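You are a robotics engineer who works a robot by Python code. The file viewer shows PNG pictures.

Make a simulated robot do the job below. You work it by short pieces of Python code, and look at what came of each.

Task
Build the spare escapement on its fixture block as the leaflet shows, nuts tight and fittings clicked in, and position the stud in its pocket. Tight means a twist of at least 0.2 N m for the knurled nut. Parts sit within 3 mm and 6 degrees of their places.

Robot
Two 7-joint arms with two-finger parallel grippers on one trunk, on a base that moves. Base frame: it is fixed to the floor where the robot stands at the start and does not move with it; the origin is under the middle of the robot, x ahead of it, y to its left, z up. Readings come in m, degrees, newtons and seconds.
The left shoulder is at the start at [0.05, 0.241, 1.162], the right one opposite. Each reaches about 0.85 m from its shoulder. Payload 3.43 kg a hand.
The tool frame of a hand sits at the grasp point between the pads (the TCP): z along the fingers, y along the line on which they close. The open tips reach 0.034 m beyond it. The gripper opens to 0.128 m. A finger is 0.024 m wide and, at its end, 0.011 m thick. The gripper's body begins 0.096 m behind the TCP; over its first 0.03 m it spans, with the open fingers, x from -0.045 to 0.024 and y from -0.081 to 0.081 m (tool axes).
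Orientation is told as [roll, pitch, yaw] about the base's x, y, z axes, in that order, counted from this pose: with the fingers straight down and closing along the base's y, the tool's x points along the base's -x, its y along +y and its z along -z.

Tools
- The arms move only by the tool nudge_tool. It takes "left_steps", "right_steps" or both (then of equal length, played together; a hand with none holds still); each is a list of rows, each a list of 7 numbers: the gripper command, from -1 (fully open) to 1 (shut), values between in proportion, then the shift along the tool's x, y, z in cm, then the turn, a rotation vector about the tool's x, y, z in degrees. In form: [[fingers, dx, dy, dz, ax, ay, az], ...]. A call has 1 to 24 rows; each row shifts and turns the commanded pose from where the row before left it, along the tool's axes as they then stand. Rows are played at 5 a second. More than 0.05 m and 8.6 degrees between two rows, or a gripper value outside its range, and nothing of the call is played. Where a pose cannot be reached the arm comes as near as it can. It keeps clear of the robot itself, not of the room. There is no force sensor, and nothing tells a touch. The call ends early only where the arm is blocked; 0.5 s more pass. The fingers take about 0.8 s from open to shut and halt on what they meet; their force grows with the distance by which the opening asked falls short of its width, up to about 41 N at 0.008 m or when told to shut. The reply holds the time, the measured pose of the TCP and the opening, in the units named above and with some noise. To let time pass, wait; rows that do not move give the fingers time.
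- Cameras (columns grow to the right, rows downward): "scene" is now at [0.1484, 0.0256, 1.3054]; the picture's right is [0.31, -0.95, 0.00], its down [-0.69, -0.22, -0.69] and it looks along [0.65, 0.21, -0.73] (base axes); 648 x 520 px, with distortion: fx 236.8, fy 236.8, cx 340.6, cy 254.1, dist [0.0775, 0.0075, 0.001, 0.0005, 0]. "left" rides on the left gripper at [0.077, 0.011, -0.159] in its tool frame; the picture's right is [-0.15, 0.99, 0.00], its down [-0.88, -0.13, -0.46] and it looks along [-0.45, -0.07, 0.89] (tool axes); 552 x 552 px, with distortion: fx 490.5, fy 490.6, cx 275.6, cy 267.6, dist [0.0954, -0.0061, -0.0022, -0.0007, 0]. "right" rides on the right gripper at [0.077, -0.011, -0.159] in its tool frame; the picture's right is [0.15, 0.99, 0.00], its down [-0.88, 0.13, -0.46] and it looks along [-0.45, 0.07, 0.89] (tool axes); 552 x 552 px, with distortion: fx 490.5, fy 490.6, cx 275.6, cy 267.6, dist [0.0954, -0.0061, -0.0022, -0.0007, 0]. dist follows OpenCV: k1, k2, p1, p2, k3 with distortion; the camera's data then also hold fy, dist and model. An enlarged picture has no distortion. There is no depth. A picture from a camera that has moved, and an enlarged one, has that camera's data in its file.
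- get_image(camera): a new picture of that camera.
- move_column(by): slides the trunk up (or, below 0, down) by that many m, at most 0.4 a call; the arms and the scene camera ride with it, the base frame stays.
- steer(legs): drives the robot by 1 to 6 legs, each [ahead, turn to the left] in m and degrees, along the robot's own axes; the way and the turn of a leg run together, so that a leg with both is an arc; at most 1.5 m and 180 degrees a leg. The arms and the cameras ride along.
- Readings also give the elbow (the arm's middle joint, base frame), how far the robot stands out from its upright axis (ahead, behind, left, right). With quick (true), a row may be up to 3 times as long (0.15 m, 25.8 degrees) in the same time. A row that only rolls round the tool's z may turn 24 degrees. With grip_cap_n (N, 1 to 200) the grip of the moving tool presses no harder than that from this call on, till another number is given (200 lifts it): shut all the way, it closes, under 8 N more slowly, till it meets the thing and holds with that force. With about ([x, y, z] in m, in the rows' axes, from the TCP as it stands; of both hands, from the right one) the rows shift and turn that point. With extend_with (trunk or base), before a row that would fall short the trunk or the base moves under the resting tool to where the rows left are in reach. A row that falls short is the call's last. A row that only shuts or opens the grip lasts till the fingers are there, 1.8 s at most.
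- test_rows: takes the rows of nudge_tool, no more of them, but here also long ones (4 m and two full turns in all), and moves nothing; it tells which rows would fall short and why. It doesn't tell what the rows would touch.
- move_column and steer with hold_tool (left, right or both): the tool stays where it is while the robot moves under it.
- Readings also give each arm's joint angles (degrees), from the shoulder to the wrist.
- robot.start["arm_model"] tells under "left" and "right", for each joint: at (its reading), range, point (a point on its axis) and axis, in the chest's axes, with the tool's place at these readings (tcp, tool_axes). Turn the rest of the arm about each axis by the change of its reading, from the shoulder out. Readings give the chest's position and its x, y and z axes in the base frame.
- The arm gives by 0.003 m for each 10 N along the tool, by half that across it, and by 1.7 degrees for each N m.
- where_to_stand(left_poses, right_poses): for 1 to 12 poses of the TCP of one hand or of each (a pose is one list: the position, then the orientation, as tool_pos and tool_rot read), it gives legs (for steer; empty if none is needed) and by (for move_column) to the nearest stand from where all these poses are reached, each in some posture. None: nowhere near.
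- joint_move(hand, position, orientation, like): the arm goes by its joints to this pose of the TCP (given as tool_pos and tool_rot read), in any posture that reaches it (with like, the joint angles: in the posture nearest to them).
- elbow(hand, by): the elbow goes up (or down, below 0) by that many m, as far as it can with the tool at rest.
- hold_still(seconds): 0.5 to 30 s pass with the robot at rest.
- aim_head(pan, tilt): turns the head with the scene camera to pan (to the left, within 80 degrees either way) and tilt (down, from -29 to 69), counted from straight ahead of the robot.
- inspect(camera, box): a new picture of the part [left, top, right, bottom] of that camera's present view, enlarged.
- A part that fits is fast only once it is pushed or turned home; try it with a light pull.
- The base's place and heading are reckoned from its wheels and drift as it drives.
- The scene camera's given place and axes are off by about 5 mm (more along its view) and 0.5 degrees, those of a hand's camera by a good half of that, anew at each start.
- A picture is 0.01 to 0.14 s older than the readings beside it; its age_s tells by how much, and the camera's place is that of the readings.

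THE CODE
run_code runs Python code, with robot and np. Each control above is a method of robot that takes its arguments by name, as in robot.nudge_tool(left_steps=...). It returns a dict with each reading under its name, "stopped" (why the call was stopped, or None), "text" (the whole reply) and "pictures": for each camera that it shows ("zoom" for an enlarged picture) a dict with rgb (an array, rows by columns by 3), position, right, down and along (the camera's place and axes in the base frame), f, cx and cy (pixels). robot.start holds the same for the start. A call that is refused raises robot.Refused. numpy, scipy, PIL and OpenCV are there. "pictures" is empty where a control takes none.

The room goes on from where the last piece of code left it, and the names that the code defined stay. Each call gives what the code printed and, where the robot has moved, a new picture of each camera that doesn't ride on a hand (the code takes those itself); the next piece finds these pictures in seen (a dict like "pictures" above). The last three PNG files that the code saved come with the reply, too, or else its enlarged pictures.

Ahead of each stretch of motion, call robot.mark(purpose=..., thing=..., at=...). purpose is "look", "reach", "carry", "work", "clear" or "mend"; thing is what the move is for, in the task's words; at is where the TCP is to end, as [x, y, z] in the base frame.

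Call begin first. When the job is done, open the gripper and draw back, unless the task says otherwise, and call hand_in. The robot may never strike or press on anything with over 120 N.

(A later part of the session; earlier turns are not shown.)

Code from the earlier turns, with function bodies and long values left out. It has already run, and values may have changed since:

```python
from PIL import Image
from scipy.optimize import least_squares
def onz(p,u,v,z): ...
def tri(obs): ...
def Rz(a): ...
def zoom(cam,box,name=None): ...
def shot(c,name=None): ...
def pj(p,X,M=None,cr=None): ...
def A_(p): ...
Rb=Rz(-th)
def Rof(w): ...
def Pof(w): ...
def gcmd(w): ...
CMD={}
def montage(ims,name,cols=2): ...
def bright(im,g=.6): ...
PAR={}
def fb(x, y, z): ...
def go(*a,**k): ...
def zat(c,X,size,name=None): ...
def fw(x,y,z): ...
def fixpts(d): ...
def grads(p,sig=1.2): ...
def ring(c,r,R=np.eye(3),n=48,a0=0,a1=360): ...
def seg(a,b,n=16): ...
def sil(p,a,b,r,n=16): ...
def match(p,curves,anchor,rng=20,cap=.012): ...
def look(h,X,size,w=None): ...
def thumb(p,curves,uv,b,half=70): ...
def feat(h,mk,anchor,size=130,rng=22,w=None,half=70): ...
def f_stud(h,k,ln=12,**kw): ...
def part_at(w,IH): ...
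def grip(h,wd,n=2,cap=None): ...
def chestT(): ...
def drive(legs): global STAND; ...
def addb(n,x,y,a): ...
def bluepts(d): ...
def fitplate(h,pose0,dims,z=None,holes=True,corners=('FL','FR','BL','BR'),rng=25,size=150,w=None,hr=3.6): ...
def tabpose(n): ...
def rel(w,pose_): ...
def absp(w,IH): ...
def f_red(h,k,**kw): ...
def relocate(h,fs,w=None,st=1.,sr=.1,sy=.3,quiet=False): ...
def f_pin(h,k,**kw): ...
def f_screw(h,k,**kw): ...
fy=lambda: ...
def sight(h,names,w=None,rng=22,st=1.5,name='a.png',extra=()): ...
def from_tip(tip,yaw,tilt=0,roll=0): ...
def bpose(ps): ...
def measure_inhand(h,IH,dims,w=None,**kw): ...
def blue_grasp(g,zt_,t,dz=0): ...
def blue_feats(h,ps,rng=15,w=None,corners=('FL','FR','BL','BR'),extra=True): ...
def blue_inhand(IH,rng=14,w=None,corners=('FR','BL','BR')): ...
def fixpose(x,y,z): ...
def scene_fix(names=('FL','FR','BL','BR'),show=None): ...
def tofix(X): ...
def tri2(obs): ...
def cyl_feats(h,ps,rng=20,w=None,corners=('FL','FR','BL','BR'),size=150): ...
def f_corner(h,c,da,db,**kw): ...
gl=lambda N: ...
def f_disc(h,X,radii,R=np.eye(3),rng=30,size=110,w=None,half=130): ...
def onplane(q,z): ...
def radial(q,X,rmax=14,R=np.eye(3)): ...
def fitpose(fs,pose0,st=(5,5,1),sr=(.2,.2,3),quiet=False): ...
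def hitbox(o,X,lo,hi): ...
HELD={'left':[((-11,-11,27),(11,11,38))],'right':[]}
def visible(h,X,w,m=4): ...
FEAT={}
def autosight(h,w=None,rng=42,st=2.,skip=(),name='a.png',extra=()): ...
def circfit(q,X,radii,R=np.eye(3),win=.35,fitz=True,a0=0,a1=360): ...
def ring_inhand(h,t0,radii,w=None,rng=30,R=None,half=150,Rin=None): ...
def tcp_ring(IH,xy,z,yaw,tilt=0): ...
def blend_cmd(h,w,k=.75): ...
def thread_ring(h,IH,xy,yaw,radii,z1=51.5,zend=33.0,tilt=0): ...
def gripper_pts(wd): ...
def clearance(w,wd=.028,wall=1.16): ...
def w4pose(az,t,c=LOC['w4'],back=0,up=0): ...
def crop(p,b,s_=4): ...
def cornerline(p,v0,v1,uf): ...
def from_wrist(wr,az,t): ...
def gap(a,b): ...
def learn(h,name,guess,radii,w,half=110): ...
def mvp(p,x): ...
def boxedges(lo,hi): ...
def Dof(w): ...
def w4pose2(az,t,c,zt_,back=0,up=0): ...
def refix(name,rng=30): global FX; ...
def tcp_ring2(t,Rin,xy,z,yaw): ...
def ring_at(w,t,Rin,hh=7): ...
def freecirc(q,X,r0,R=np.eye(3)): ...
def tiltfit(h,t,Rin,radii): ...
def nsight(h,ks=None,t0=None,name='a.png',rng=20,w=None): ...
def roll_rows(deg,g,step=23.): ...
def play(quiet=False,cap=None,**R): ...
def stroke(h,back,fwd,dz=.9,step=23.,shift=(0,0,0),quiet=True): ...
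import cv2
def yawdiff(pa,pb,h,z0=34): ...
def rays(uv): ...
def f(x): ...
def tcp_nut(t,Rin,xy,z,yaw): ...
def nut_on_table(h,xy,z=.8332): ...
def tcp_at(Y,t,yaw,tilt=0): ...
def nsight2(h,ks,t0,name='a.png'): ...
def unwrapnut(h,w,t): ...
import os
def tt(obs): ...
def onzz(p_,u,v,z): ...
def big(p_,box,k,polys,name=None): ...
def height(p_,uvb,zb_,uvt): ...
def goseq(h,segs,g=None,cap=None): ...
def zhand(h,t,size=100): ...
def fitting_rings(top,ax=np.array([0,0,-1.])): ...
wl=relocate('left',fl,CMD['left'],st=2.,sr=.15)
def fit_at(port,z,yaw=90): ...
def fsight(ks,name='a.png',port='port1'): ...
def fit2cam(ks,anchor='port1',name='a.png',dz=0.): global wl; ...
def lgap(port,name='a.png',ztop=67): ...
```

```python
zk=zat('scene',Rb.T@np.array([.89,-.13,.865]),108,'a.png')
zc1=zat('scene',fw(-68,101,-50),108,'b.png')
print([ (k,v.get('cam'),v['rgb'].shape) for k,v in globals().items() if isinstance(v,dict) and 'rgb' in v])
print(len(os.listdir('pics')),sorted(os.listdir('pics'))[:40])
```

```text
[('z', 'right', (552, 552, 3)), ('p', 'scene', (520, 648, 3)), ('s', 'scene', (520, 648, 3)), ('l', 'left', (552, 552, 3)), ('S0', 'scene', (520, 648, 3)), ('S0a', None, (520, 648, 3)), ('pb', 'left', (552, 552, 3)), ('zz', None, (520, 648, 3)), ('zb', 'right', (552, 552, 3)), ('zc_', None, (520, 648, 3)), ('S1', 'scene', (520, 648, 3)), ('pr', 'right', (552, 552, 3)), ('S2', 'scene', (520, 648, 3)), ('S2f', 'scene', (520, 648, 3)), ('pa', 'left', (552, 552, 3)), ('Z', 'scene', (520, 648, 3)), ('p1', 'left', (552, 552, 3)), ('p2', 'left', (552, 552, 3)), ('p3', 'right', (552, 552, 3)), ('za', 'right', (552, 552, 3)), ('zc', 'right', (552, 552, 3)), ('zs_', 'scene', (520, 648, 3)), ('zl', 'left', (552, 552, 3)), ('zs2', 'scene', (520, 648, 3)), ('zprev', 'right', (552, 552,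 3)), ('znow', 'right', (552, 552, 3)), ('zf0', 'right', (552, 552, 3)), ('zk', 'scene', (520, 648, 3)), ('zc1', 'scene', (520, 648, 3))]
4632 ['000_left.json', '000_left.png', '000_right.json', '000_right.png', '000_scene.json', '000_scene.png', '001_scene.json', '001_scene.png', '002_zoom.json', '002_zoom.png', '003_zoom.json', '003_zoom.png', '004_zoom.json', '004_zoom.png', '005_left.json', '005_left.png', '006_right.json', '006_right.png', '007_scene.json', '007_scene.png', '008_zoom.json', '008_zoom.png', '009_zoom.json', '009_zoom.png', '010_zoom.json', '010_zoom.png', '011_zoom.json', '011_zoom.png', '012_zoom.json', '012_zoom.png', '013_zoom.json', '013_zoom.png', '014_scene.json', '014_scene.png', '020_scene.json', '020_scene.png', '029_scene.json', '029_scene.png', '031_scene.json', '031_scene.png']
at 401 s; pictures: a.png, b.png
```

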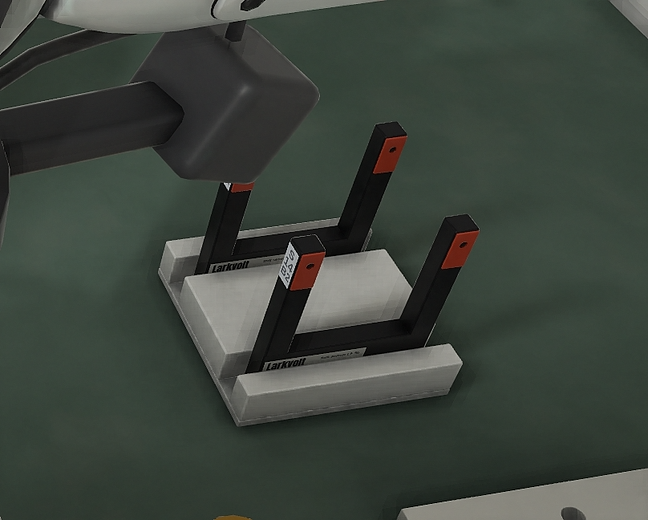

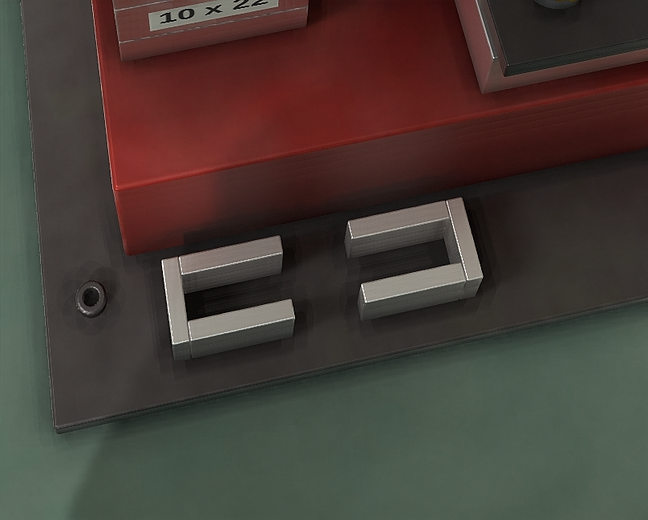

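```python
Z=A_(zk)
for z_ in (.895,.905):
    a=Rb@onz(Z,309,243.5,z_);b=Rb@onz(Z,462,223,z_);cc=Rb@onz(Z,390,128,z_);print(np.round(a,4),np.round(b,4),np.round(cc,4),np.linalg.norm(a-b),np.degrees(np.arctan2(*(a-b)[1::-1]))-90)
print(height(zk,(238,426),.819,(249,392)))
K1=(a+b)/2;c=CMD['right']
W=[np.r_[c[0]+.01,c[1]-.03,1.03,95,0,0],np.r_[K1[0]-.03,K1[1]+.04,1.02,165,0,0],np.r_[K1[:2],.962,180,0,0]]
go(right=[np.r_[c[:2],1.0,90,0,0]]+W,gr=gcmd(.1),dry=True)
```

```text
[ 0.8745 -0.1042  0.895 ] [ 0.874  -0.1734  0.895 ] [ 0.9372 -0.1731  0.895 ] 0.06915900968353181 -0.38485911207888535
[ 0.8656 -0.0973  0.905 ] [ 0.8651 -0.1648  0.905 ] [ 0.9268 -0.1646  0.905 ] 0.06751971484387304 -0.3848591120789848
(np.float64(0.8422), array([1. , 0.4]))
14 rows every row is in reach
at 401 s; pictures: scene
```

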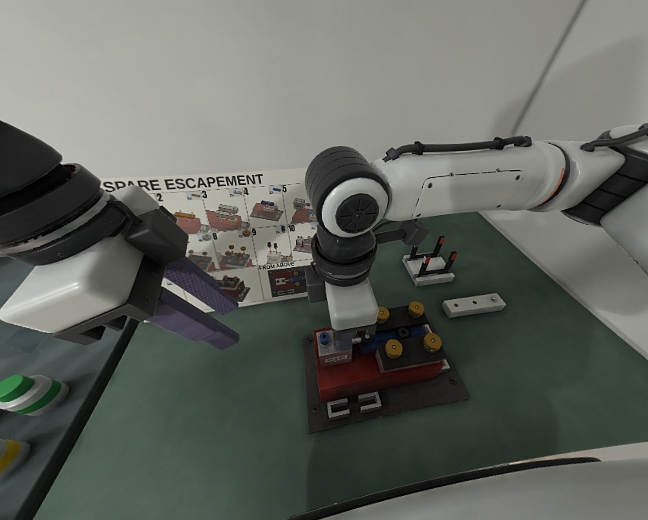

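```python
robot.mark(purpose='clear',thing='push-in fitting',at=list(Pof(CMD['right'])+[0,0,.04]))
grip('right',.027,n=1);HELD['right']=[]
robot.mark(purpose='reach',thing='fork sensor',at=list(Pof(W[-1])))
r=goseq('right',[([np.r_[c[:2],1.0,90,0,0]],dict(v=.014)),(W,dict(blend=.03))],g=lambda N:[gcmd(.027)]*3+[gcmd(.1)]*(N-3))
shot('right','a.png')
zl1=zoom('scene',[250,222,340,300],'b.png')
zl2=zoom('scene',[180,250,270,320],'c.png')
```

```text
right opening 0.0273 t 402.5
t 406.1 16 rows
right: at [ 0.8651 -0.1303  0.9626] ypr [179.88   0.19   0.06] grip 0.1003 q [89.8, 52.5, -82.5, 85.4, 89.4, -97.3, -147.6] elbow [ 0.602 -0.272  1.158] | off cmd mm [-0.27  0.77  0.56] deg [-0.12  0.19  0.06]
at 406 s; pictures: scene, a.png, b.png, c.png
```

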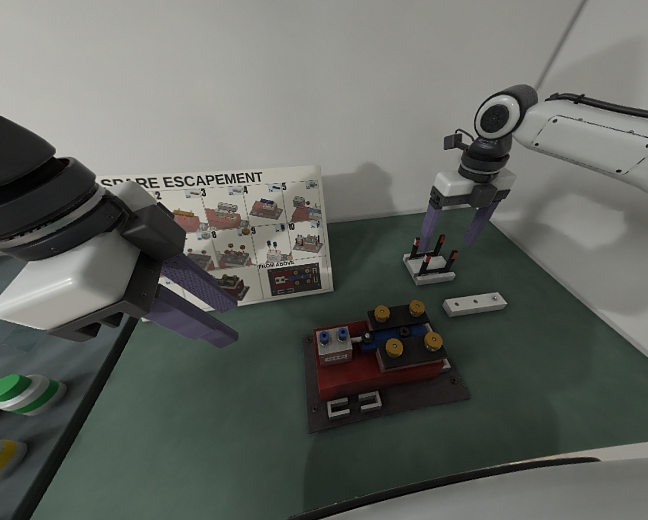

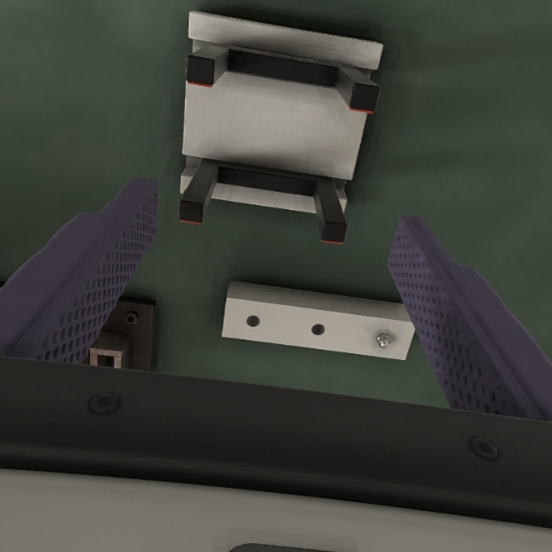

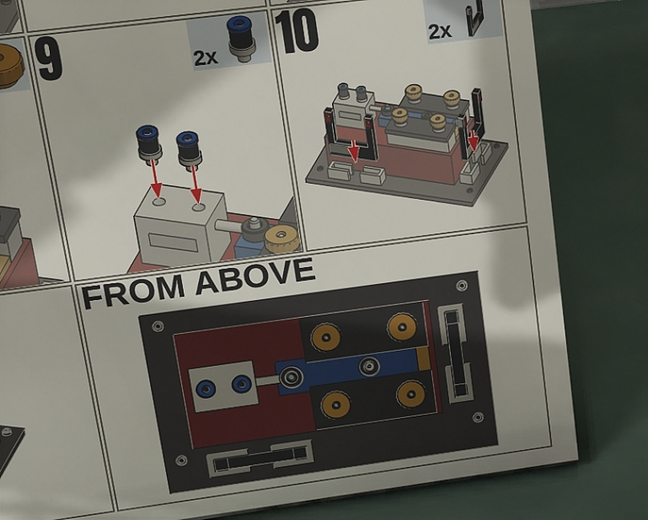

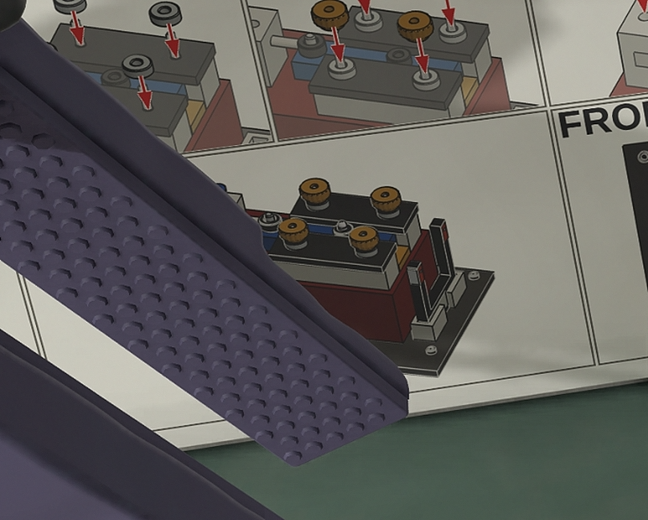

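```python
ka=look('right',Rb.T@np.array([.865,-.097,.90]),92);kb=look('right',Rb.T@np.array([.865,-.165,.90]),92)
ks=zat('scene',Rb.T@np.array([.88,-.13,.875]),108)
montage([bright(x['rgb'],.6) for x in (ka,kb,ks)],'a.png',3)
```

```text
at 406 s; pictures: a.png
```

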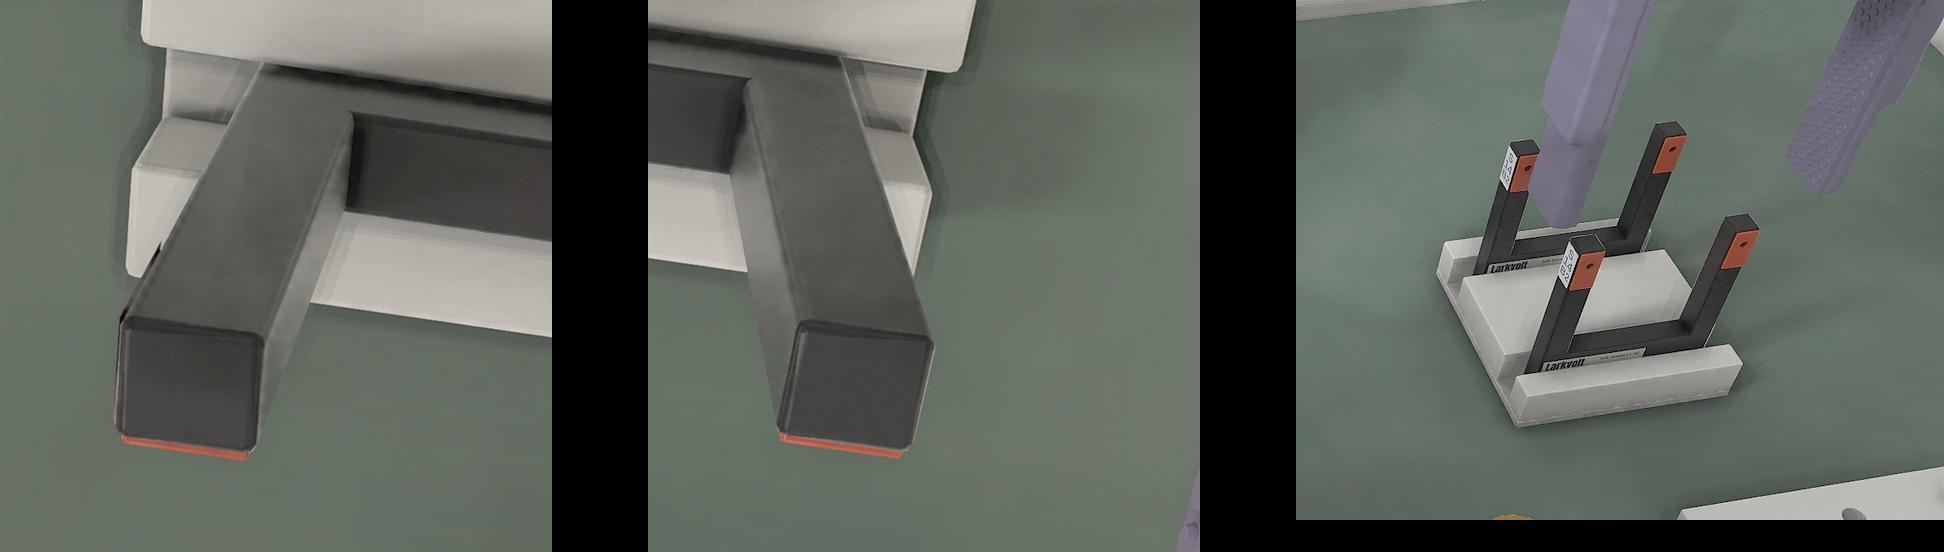

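```python
A1,e1=tri([(A_(ka),190,383),(A_(ks),290,243.5)]);B1,e2=tri([(A_(kb),208,385),(A_(ks),444,222.5)])
print(Rb@A1,e1,Rb@B1,e2,np.linalg.norm(A1-B1))
zt=(A1[2]+B1[2])/2
ca=np.array([Rb@onz(A_(ka),*u,zt) for u in [(123,315),(265,333),(258,452),(115,433)]]);cb=np.array([Rb@onz(A_(kb),*u,zt) for u in [(150,319),(288,339),(265,451),(129,431)]])
print(np.round(ca,4),np.round(cb,4))
# inner corner of the U (bar top) : far edge
Pi=ca[1].copy();r=least_squares(lambda x:pj(ka,Rb.T@np.r_[Pi[:2],x[0]])[0]-[351,112],[.85]);print('bar top',r.x,r.fun)
Pi=cb[0].copy();r=least_squares(lambda x:pj(kb,Rb.T@np.r_[Pi[:2],x[0]])[0]-[100,79],[.85]);print('bar top',r.x,r.fun)
Pi=ca[0].copy();r=least_squares(lambda x:pj(ka,Rb.T@np.r_[Pi[:2],x[0]])[0]-[263,63],[.83]);print('low visible',r.x,r.fun)
```

```text
[ 0.8597 -0.0922  0.9114] [np.float64(0.4), np.float64(0.4)] [ 0.8596 -0.159   0.9114] [np.float64(0.5), np.float64(0.5)] 0.06682197285202937
[[ 0.8642 -0.0871  0.9114]
 [ 0.8644 -0.0978  0.9114]
 [ 0.8546 -0.0981  0.9114]
 [ 0.8546 -0.0871  0.9114]] [[ 0.8641 -0.1539  0.9114]
 [ 0.864  -0.1647  0.9114]
 [ 0.8545 -0.1649  0.9114]
 [ 0.8546 -0.1541  0.9114]]
bar top [0.8499] [3.4496 1.4052]
bar top [0.8494] [-3.4645  0.7743]
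low visible [0.8363] [-2.375  -1.2905]
at 406 s; pictures: none, as the robot has not moved
```

```python
KC=(ca.mean(0)+cb.mean(0))/2;print(KC)
def sq(c,R,a=5.45,b=4.9):
    P=[c+R@np.array(v)/1000 for v in [(b,a,0),(b,-a,0),(-b,-a,0),(-b,a,0)]]
    return [seg(P[i]+(P[(i+1)%4]-P[i])*.12,P[(i+1)%4]-(P[(i+1)%4]-P[i])*.12,10) for i in range(4)]
def fork_tops(h,t,rng=30,w=None):
    """t: centre between the prong tops in tool mm; returns it re-measured, and the yaw in hand"""
    w=CMD[h] if w is None else w;Rt=Rof(w);out=[];qs=[]
    for s_ in (1,-1):
        X=Pof(w)+Rt@(np.array(t,float)+[0,33.4*s_,0])/1000;qs.append(feat(h,lambda p:sq(X,Rt),X,100,rng,w,110))
    def f(x):
        return np.concatenate([pj(q['p'],Pof(w)+Rt@(x[:3]+Rz(np.radians(x[3]))@np.array([0,33.4*s_,0]))/1000)[0]-q['uv'] for q,s_ in zip(qs,(1,-1))])
    r=least_squares(f,np.r_[t,0.]);print('fork top centre in hand',np.round(r.x,2));return r.x,qs
wr=tcp_at(KC,(0,.35,10),179.9)
go(right=[np.r_[wr[:2],.945,179.9,0,0],wr],gr=gcmd(.094),v=.012,blend=.005)
x,qs=fork_tops('right',(0,.35,10));montage([q['th'] for q in qs],'a.png',2);shot('right','b.png');
```

```text
[ 0.8594 -0.126   0.9114]
t 407.4 trunk [-0.333, 0.068]
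right: at [ 0.8583 -0.1249  0.9221] ypr [179.88   0.17   0.01] grip 0.0943 q [85.2, 53.3, -83.4, 88.2, 87.2, -92.7, -145.9] elbow [ 0.601 -0.277  1.146] | off cmd mm [-1.1   0.73  0.68] deg [-0.02  0.17  0.01]
fork top centre in hand [0.68 1.19 9.6  0.1 ]
at 407 s; pictures: scene, a.png, b.png
```

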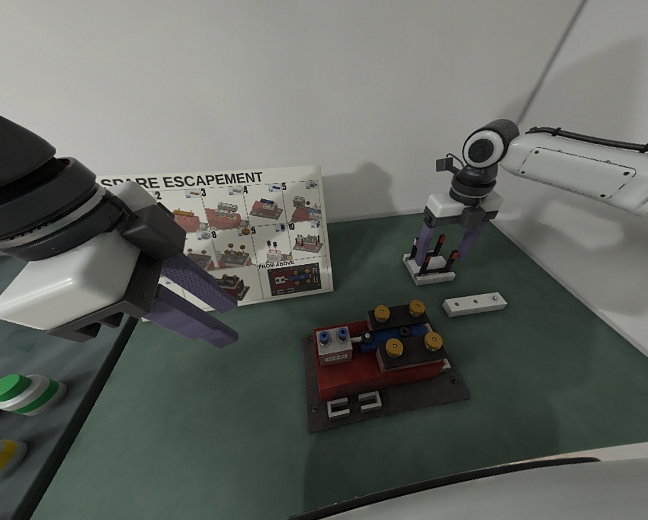

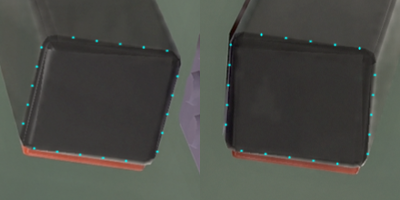

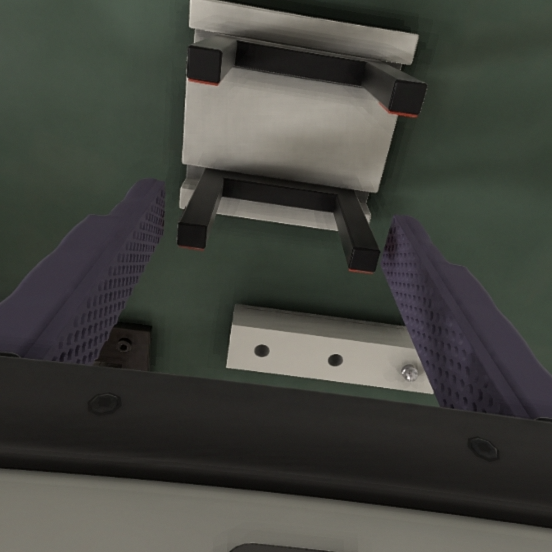

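```python
grip('right',None,n=1)
xk,qs=fork_tops('right',x[:3]);TK=xk[:3]
zc1=zat('scene',fw(-68,101,-50),108)
Z=A_(zc1);zp=fw(0,0,-61)[2]
print(height(zc1,(293,336),zp,(294,318)),height(zc1,(174,360),zp,(172,345)),height(zc1,(364,320),zp,(365,302)),zp)
print({k:v for k,v in fixpts(PAR).items()})
Image.fromarray(cv2.resize(bright(zc1['rgb'],.7)[170:390,50:510],None,fx=3.5,fy=3.5,interpolation=cv2.INTER_CUBIC)).save('a.png')
```

```text
right opening 0.0772 t 408.5
fork top centre in hand [0.78 0.27 9.58 0.16]
(np.float64(0.8469), array([0.8, 0.1])) (np.float64(0.8444), array([-0.1,  0. ])) (np.float64(0.8458), array([3. , 0.7])) 0.8270465697504201
{'redFL': (-51.40734276166617, 156.96876975342724, 0), 'redFR': (-51.40734276166617, -57.182362931990994, 0), 'redBL': (51.40734276166617, 156.96876975342724, 0), 'redBR': (51.40734276166617, -57.182362931990994, 0), 'plateFL': (-80.0, 179.0, -60.96530429842636), 'plateFR': (-80.0, -102.0, -60.96530429842636), 'plateBL': (80.0, 179.0, -60.96530429842636), 'plateBR': (80.0, -102.0, -60.96530429842636), 'screwFL': (-60.851422958141505, 168.8980659733641, -58.55873924629964), 'screwFR': (-60.851422958141505, -87.34853767812277, -58.55873924629964), 'screwBL': (60.851422958141505, 168.8980659733641, -58.55873924629964), 'screwBR': (60.851422958141505, -87.34853767812277, -58.55873924629964), 'pin1': (0, 138.5678554156791, 11.305589468107158), 'pin2': (0, 108.62151717432393, 11.305589468107158), 'dowL': (0, 32.57840260557077, 5.147038674195596), 'dowR': (0, -32.57840260557077, 5.147038674195596), 'studFL': (-30.984022444725156, 32.57840260557077, 55.12950597124386), 'studFR': (-30.984022444725156, -32.57840260557077, 55.12950597124386), 'studBL': (30.984022444725156, 32.57840260557077, 55.12950597124386), 'studBR': (30.984022444725156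, -32.57840260557077, 55.12950597124386), 'topFL': (-30.984022444725156, 32.57840260557077, 56.67512197319864), 'footFL': (-30.984022444725156, 32.57840260557077, 0), 'topFR': (-30.984022444725156, -32.57840260557077, 56.67512197319864), 'footFR': (-30.984022444725156, -32.57840260557077, 0), 'topBL': (30.984022444725156, 32.57840260557077, 56.67512197319864), 'footBL': (30.984022444725156, 32.57840260557077, 0), 'topBR': (30.984022444725156, -32.57840260557077, 56.67512197319864), 'footBR': (30.984022444725156, -32.57840260557077, 0)}
at 409 s; pictures: scene, a.png
```

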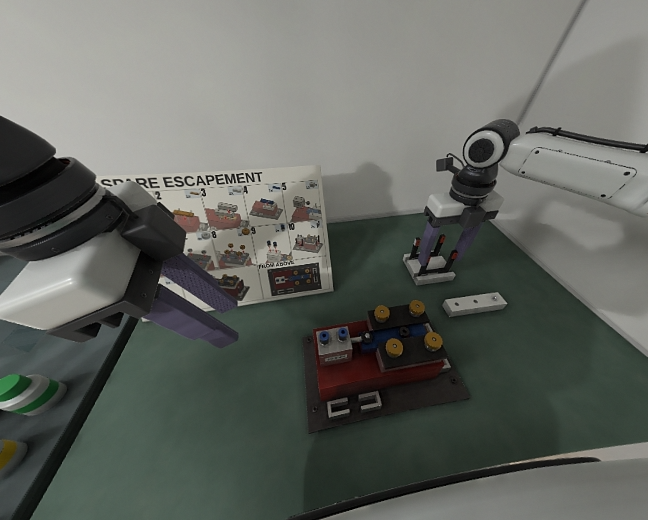

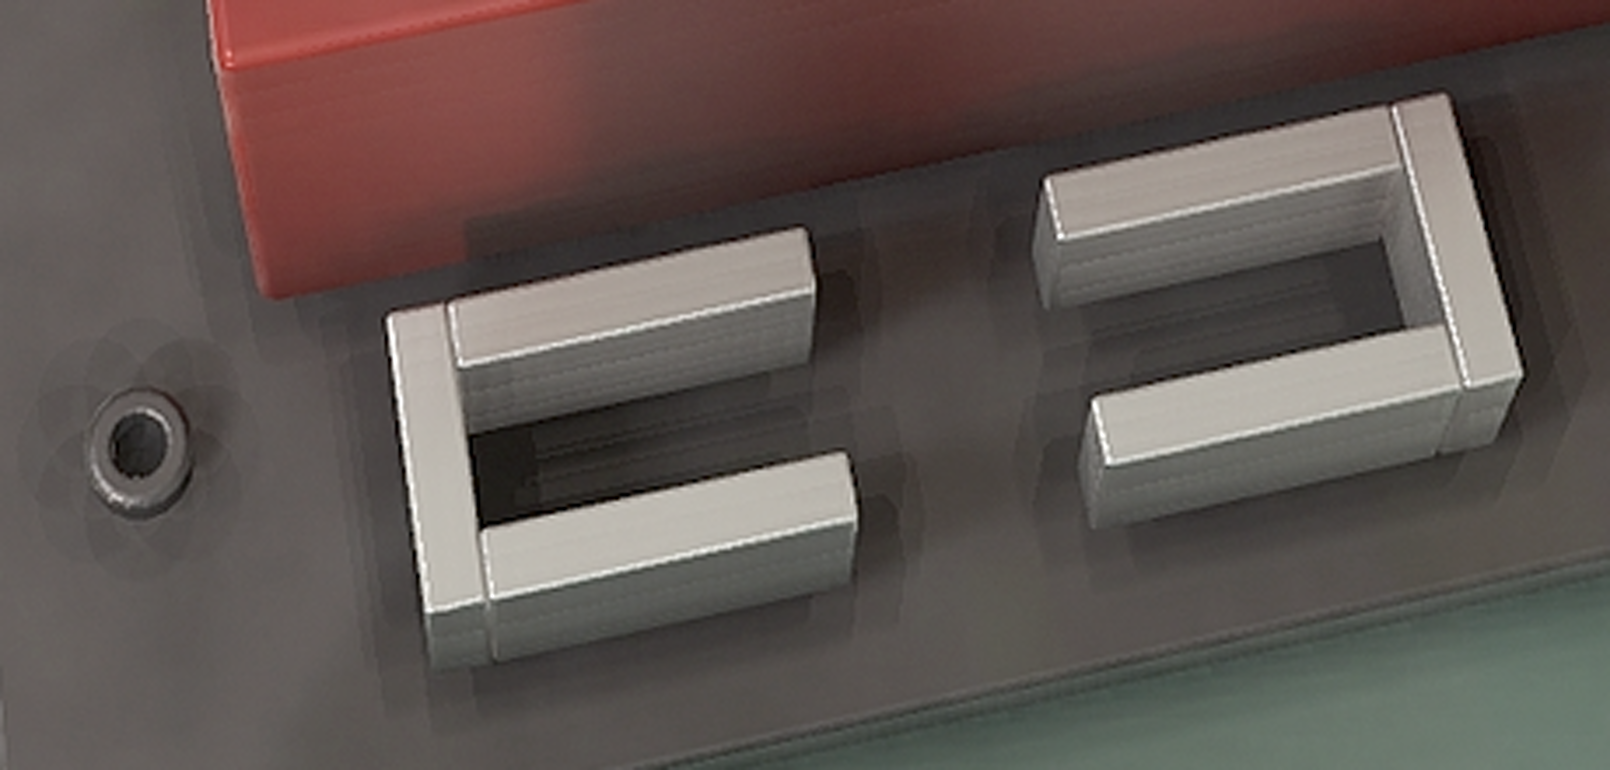

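```python
cv=lambda u,v:((u+.5)/3.5-.5+50,(v+.5)/3.5-.5+170)
def fx(p_,uv,z): return tofix(onz(A_(p_),*uv,fw(0,0,z)[2]))
print('screw',fx(zc1,cv(137,443),-58.56),'red top',fx(zc1,cv(224,68),0),'red bottom',fx(zc1,cv(268,300),-61))
for b_,t_ in [((431,670),(426,612)),((852,583),(858,515)),((1094,530),(1109,464)),((1495,442),(1522,375))]:
    print(height(zc1,cv(*b_),zp,cv(*t_))[0]-fw(0,0,0)[2],fx(zc1,cv(*b_),-61))
for nm,u in dict(obl=(385,313),ofl=(426,612),ibl=(463,368),ifl=(481,529),bwr_o=(806,227),bwr_i=(816,290),fwr_i=(848,451),fwr_o=(858,515),bwl_o=(1044,176),bwl_i=(1057,238),fwl_i=(1095,397),fwl_o=(1109,464),ibr=(1403,165),ifr=(1446,321),obr=(1447,92),ofr=(1522,375)).items():
    print(nm,fx(zc1,cv(*u),-42.5))
```

```text
screw [-60.61 168.67 -58.56] red top [-51.52 156.68   0.  ] red bottom [-51.56 156.75 -61.  ]
-0.04204656975042009 [-80.26 147.17 -61.  ]
-0.039546569750420035 [-80.61 112.45 -61.  ]
-0.040546569750420036 [-80.62  92.11 -61.  ]
-0.04114656975042008 [-80.61  57.83 -61.  ]
obl [-59.11 147.11 -42.5 ]
ofl [-80.17 146.92 -42.5 ]
ibl [-64.14 141.49 -42.5 ]
ifl [-75.44 141.81 -42.5 ]
bwr_o [-59.27 112.24 -42.5 ]
bwr_i [-63.9  112.36 -42.5 ]
fwr_i [-75.52 112.16 -42.5 ]
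fwr_o [-79.97 112.3  -42.5 ]
bwl_o [-59.19  92.15 -42.5 ]
bwl_i [-63.83  92.17 -42.5 ]
fwl_i [-75.47  91.86 -42.5 ]
fwl_o [-80.21  91.89 -42.5 ]
ibr [-63.83  62.76 -42.5 ]
ifr [-75.45  62.57 -42.5 ]
obr [-59.22  57.59 -42.5 ]
ofr [-80.27  57.66 -42.5 ]
at 409 s; pictures: none, as the robot has not moved
```

```python
KH=88.
def fork_at(xy,zb_,yaw,t=None,lean=0.):
    t=TK if t is None else t
    w=np.r_[0,0,0,yaw,0,0.];w[:3]=fb(xy[0],xy[1],zb_)-Rb@Rof(w)@(t+[lean,0,KH])/1000;return w
HELD['right']=[((-6,-40,8),(7,40,100))]
c=CMD['right'];wr=fork_at((-70.1,102.4),-25,180-.055-.16*0);print(wr)
W=[np.r_[c[:2],1.0,180,0,0],np.r_[.80,-.06,1.072,180,0,0],np.r_[wr[0]+.004,wr[1]-.005,1.072,180,0,0],np.r_[wr[:2],1.03,180,0,0],wr]
go(right=W,dry=True,blend=.02)
```

```text
[  0.6094   0.1441   0.9606 179.945    0.       0.    ]
14 rows every row is in reach
at 409 s; pictures: scene
```

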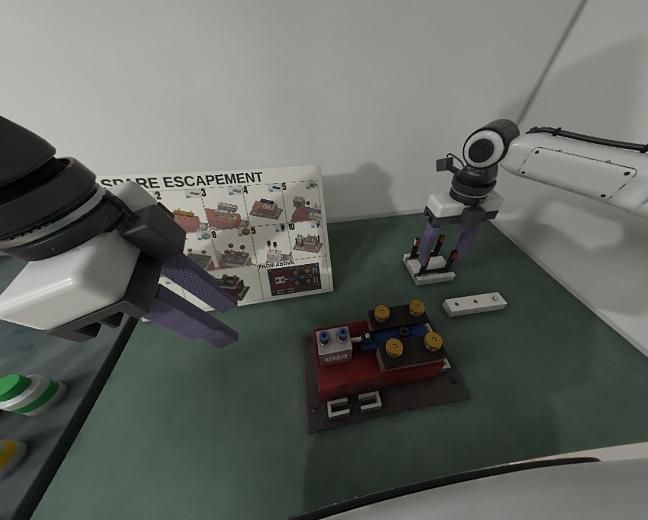

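```python
robot.mark(purpose='carry',thing='fork sensor',at=list(Pof(wr)))
r=goseq('right',[([np.r_[c[:2],c[2]+.026,c[3],0,0]],dict(v=.009)),(W[:3]+[np.r_[wr[:2],1.045,180,0,0]],dict(blend=.02)),([wr],dict(v=.022))])
shot('right','a.png');shot('left','b.png');zat('scene',fw(-70,102,-30),108,'c.png');
```

```text
t 412.8 20 rows
right: at [0.6099 0.1445 0.9619] ypr [179.95   0.03  -0.07] grip 0.0772 q [101.2, 23.3, -91.4, 133.3, 99.6, -85.1, -71.0] elbow [ 0.688 -0.145  1.221] | off cmd mm [0.48 0.33 1.3 ] deg [ 0.    0.03 -0.07]
at 413 s; pictures: scene, a.png, b.png, c.png
```

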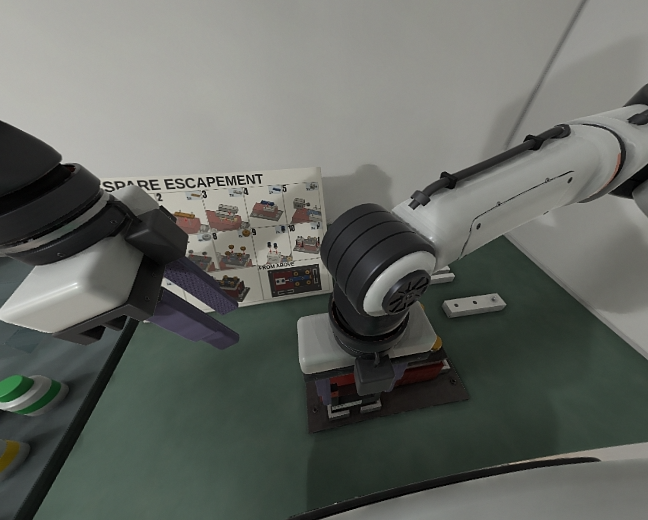

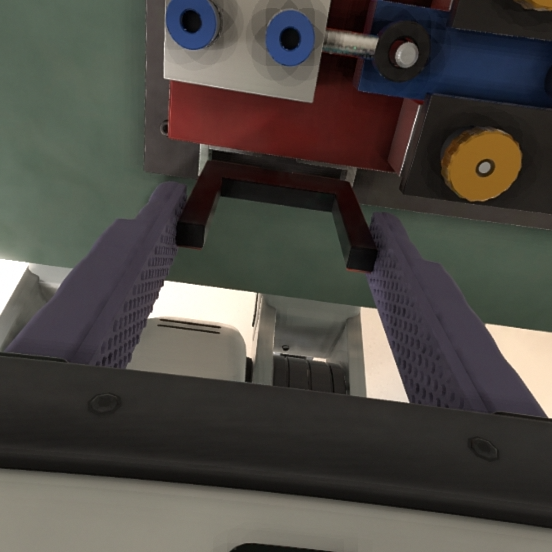

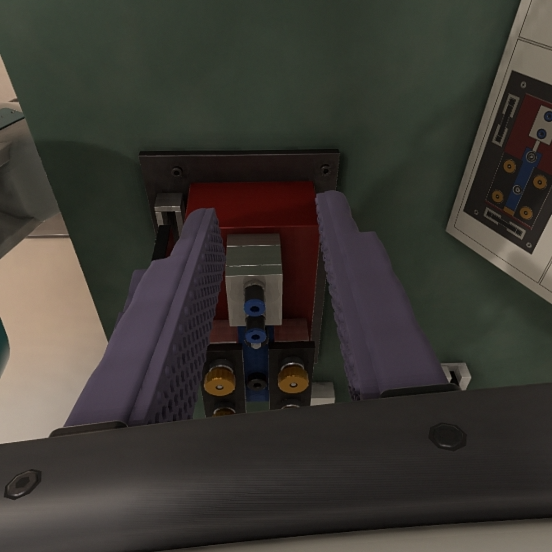

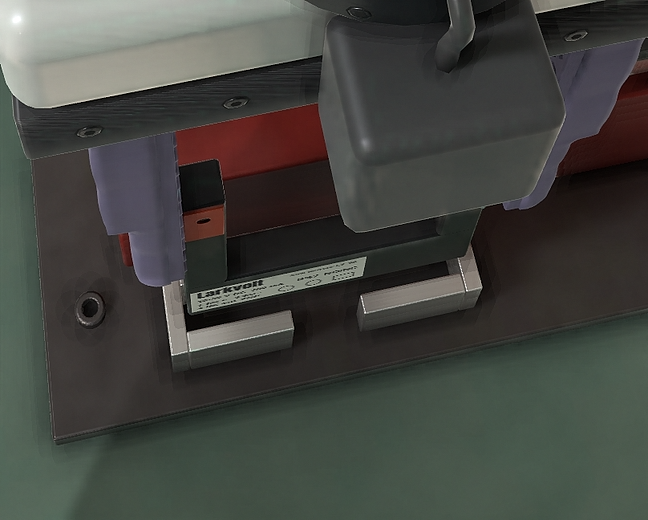

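```python
FEAT['fit2']=(lambda:fw(.5,108.5,66.8),lambda h,rng=20,w=None:f_disc(h,fw(.5,108.5,66.8),(3.,3.5),rng=rng,size=110,w=w,half=90))
fs=[FEAT[k][1]('right',rng=25) for k in ['nutFL','fit1','fit2']];w=relocate('right',fs,CMD['right'],st=2.)
xk,qs=fork_tops('right',TK)
def box3(c,R,d):
    S=[np.array([sx,sy,sz]) for sx in(-1,1) for sy in(-1,1) for sz in(-1,1)];P=[c+R@(s*d/2)/1000 for s in S]
    return [seg(P[i],P[j],max(4,int(np.linalg.norm(P[i]-P[j])*500))) for i in range(8) for j in range(i) if np.abs(S[i]-S[j]).sum()==2]
def rect(cx,cy,z,a,b):
    P=[fw(cx+sx*a/2,cy+sy*b/2,z) for sx,sy in((1,1),(1,-1),(-1,-1),(-1,1))];return [seg(P[i],P[(i+1)%4],max(4,int(np.linalg.norm(P[i]-P[(i+1)%4])*700))) for i in range(4)]
def forkbox(w,t=None): 
    t=TK if t is None else t;return box3(Pof(w)+Rof(w)@(t+[0,0,KH/2])/1000,Rof(w),np.array([10,78,KH]))
def view(p_,red,cy_,k=1,g=.6):
    im=cv2.resize(bright(p_['rgb'],g),None,fx=k,fy=k,interpolation=cv2.INTER_CUBIC)
    for L,col in((red,(255,40,40)),(cy_,(0,255,255))):
        for X in L:
            for q_ in (pj(p_,X)+.5)*k-.5: cv2.circle(im,(int(q_[0]*8),int(q_[1]*8)),7,col,-1,cv2.LINE_AA,3)
    return im
clip=rect(-70.1,102.4,-41,11.4,79)+rect(-70.1,102.4,-41,21,89.4)
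ra=look('right',fw(-66,135,-33),92,w);rb=look('right',fw(-66,70,-33),92,w);la=look('left',fw(-70,138,-33),92,wl)
montage([view(x_,forkbox(w),clip) for x_ in (ra,rb,la)]+[bright(x_['rgb'],.5) for x_ in (ra,rb,la)],'a.png',3)
```

```text
relocate [-0.49 -0.2  -0.73 -0.02 -0.01 -0.03] res px [-0.2 -0.5 -0.7 -0.6  3.2  1.8]
fork top centre in hand [0.64 0.23 9.94 0.15]
at 413 s; pictures: a.png
```

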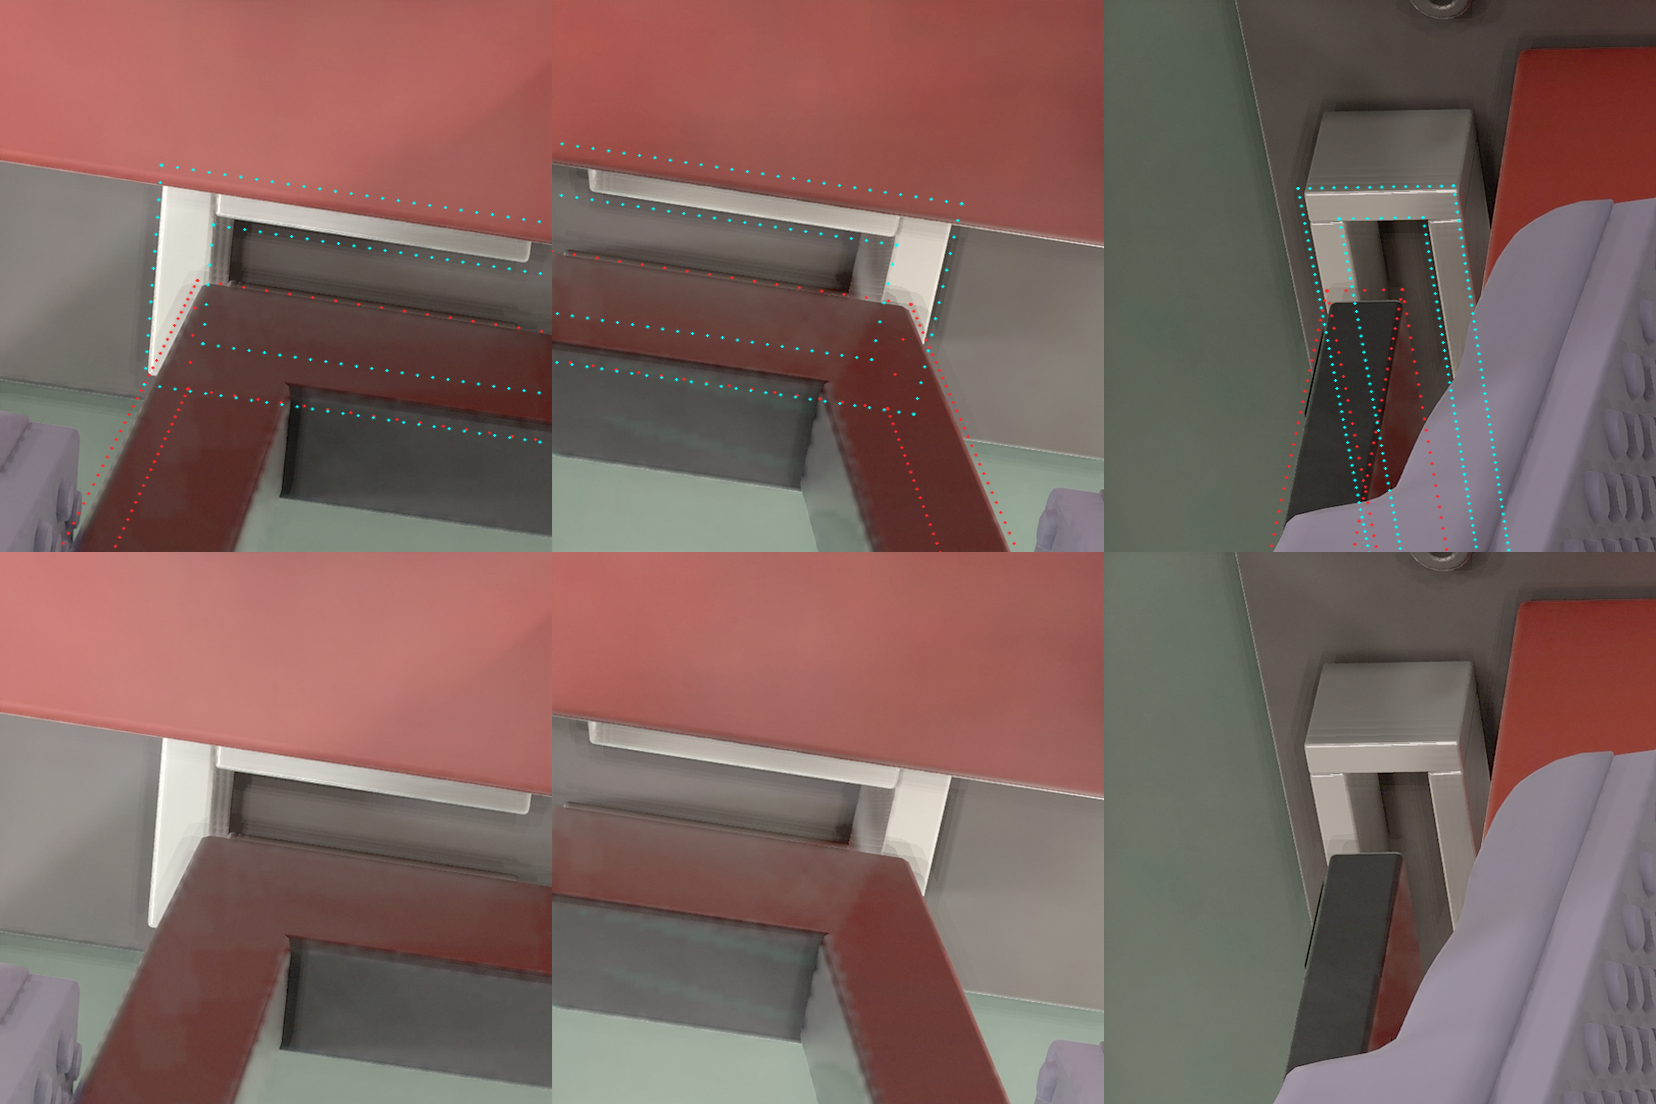

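```python
CMD['right'][:3]+=np.array([-.7,-.2,.5])/1000
go(right=[fork_at((-70.1,102.4),-38.5,179.945)],v=.005)
def fork_views(name='a.png',dz=0):
    w=CMD['right']+[0,0,dz/1000,0,0,0]
    ra=look('right',fw(-66,137,-40),70,w);rb=look('right',fw(-66,68,-40),70,w);la=look('left',fw(-70,140,-40),70,wl)
    montage([view(x_,forkbox(w),clip) for x_ in (ra,rb,la)]+[bright(x_['rgb'],.5) for x_ in (ra,rb,la)],name,3)
fork_views()
zs2=zat('scene',fw(-70,102,-40),80);Image.fromarray(view(zs2,[],[],2)).save('b.png')
```

```text
t 413.7 trunk [-0.333, 0.068]
right: at [0.6102 0.1447 0.9473] ypr [179.97   0.1   -0.07] grip 0.0772 q [99.6, 23.0, -93.3, 133.4, 96.7, -84.1, -70.6] elbow [ 0.689 -0.143  1.209] | off cmd mm [0.8  0.61 0.19] deg [ 0.03  0.1  -0.07]
at 414 s; pictures: scene, a.png, b.png
```

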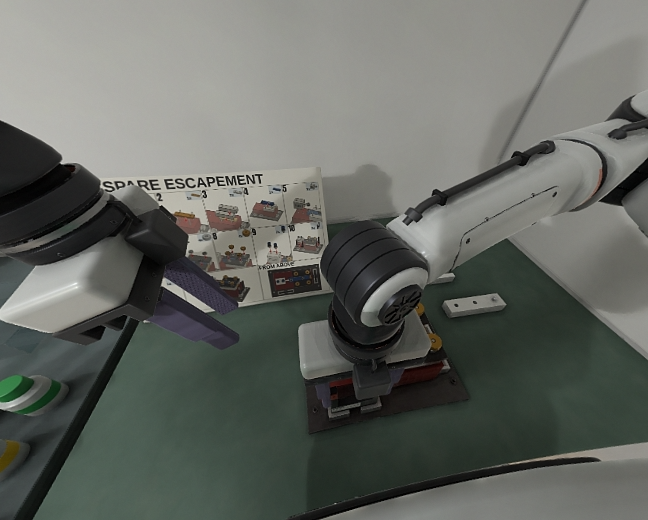

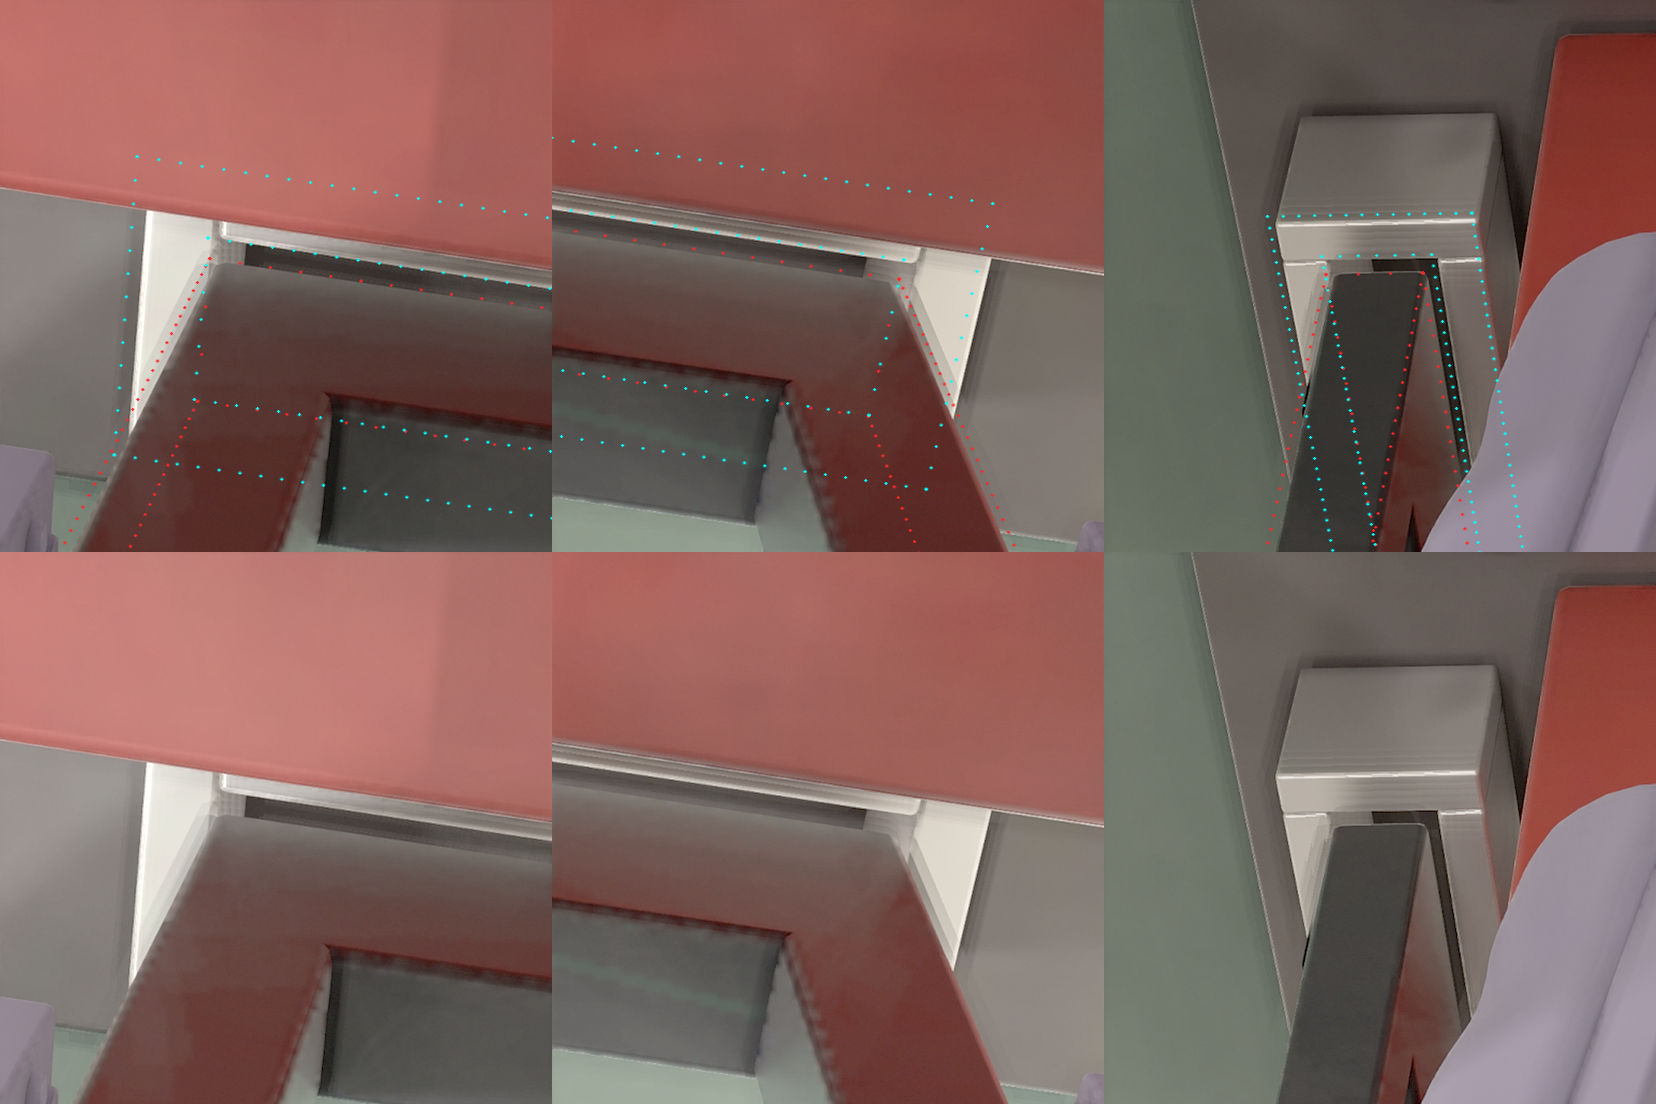

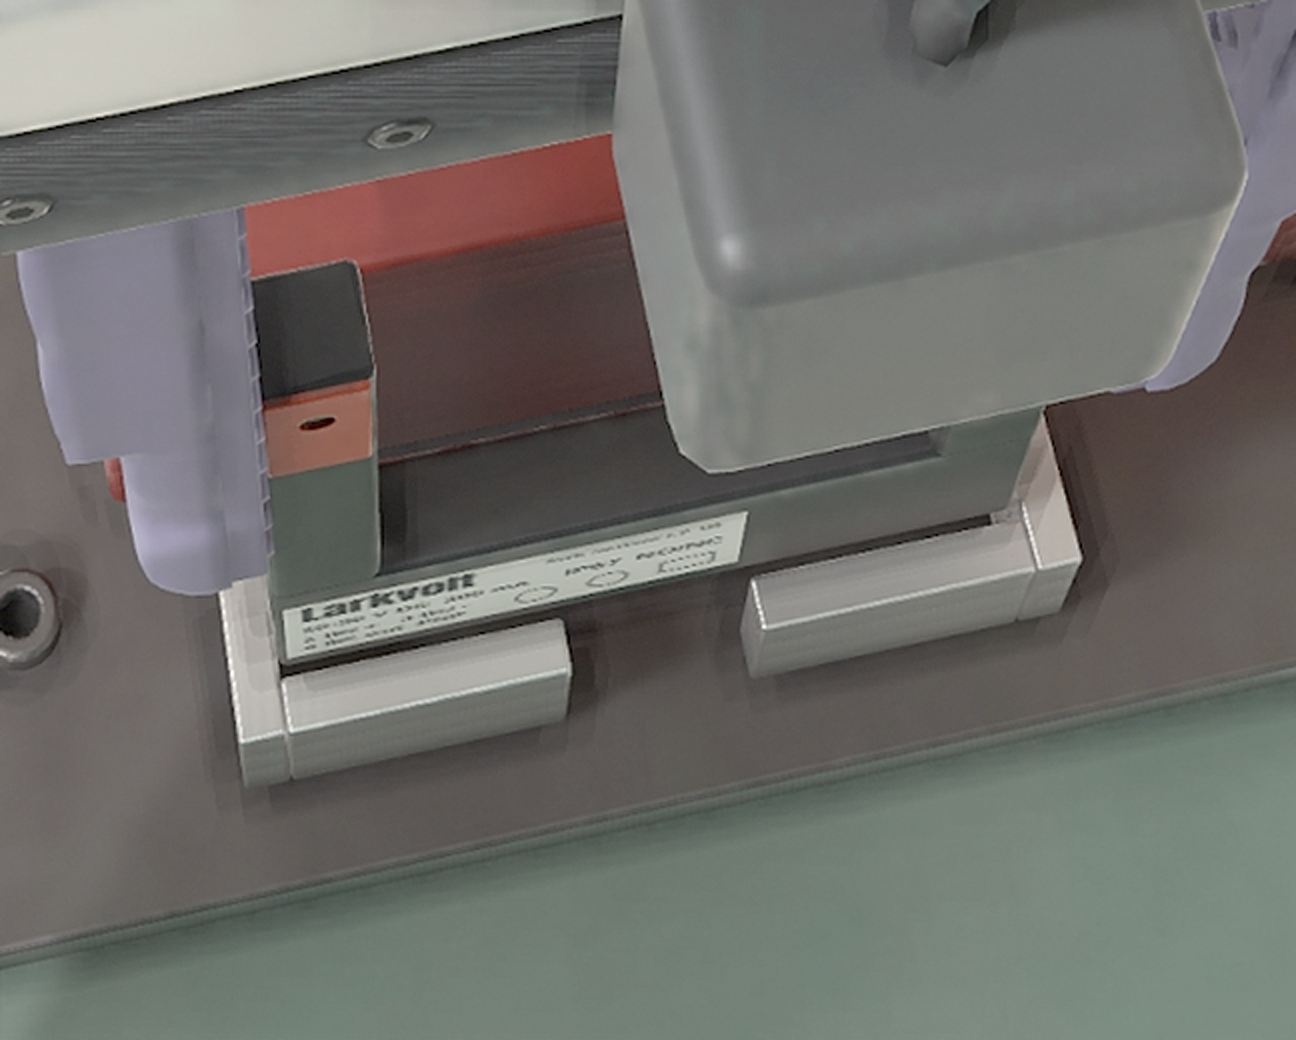

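```python
CMD['right'][:3]+=np.array([0,.75,0])/1000
go(right=[fork_at((-70.1,102.4),-39.5,179.945),fork_at((-70.1,102.4),-45,179.945)],v=.003,blend=.001)
fork_views()
```

```text
t 414.6 trunk [-0.333, 0.068]
right: at [0.6095 0.1444 0.9407] ypr [179.97   0.09  -0.18] grip 0.0772 q [98.9, 23.1, -94.2, 133.7, 95.4, -83.7, -70.5] elbow [ 0.688 -0.142  1.207] | off cmd mm [0.13 0.25 0.06] deg [ 0.03  0.09 -0.18]
at 415 s; pictures: scene, a.png
```

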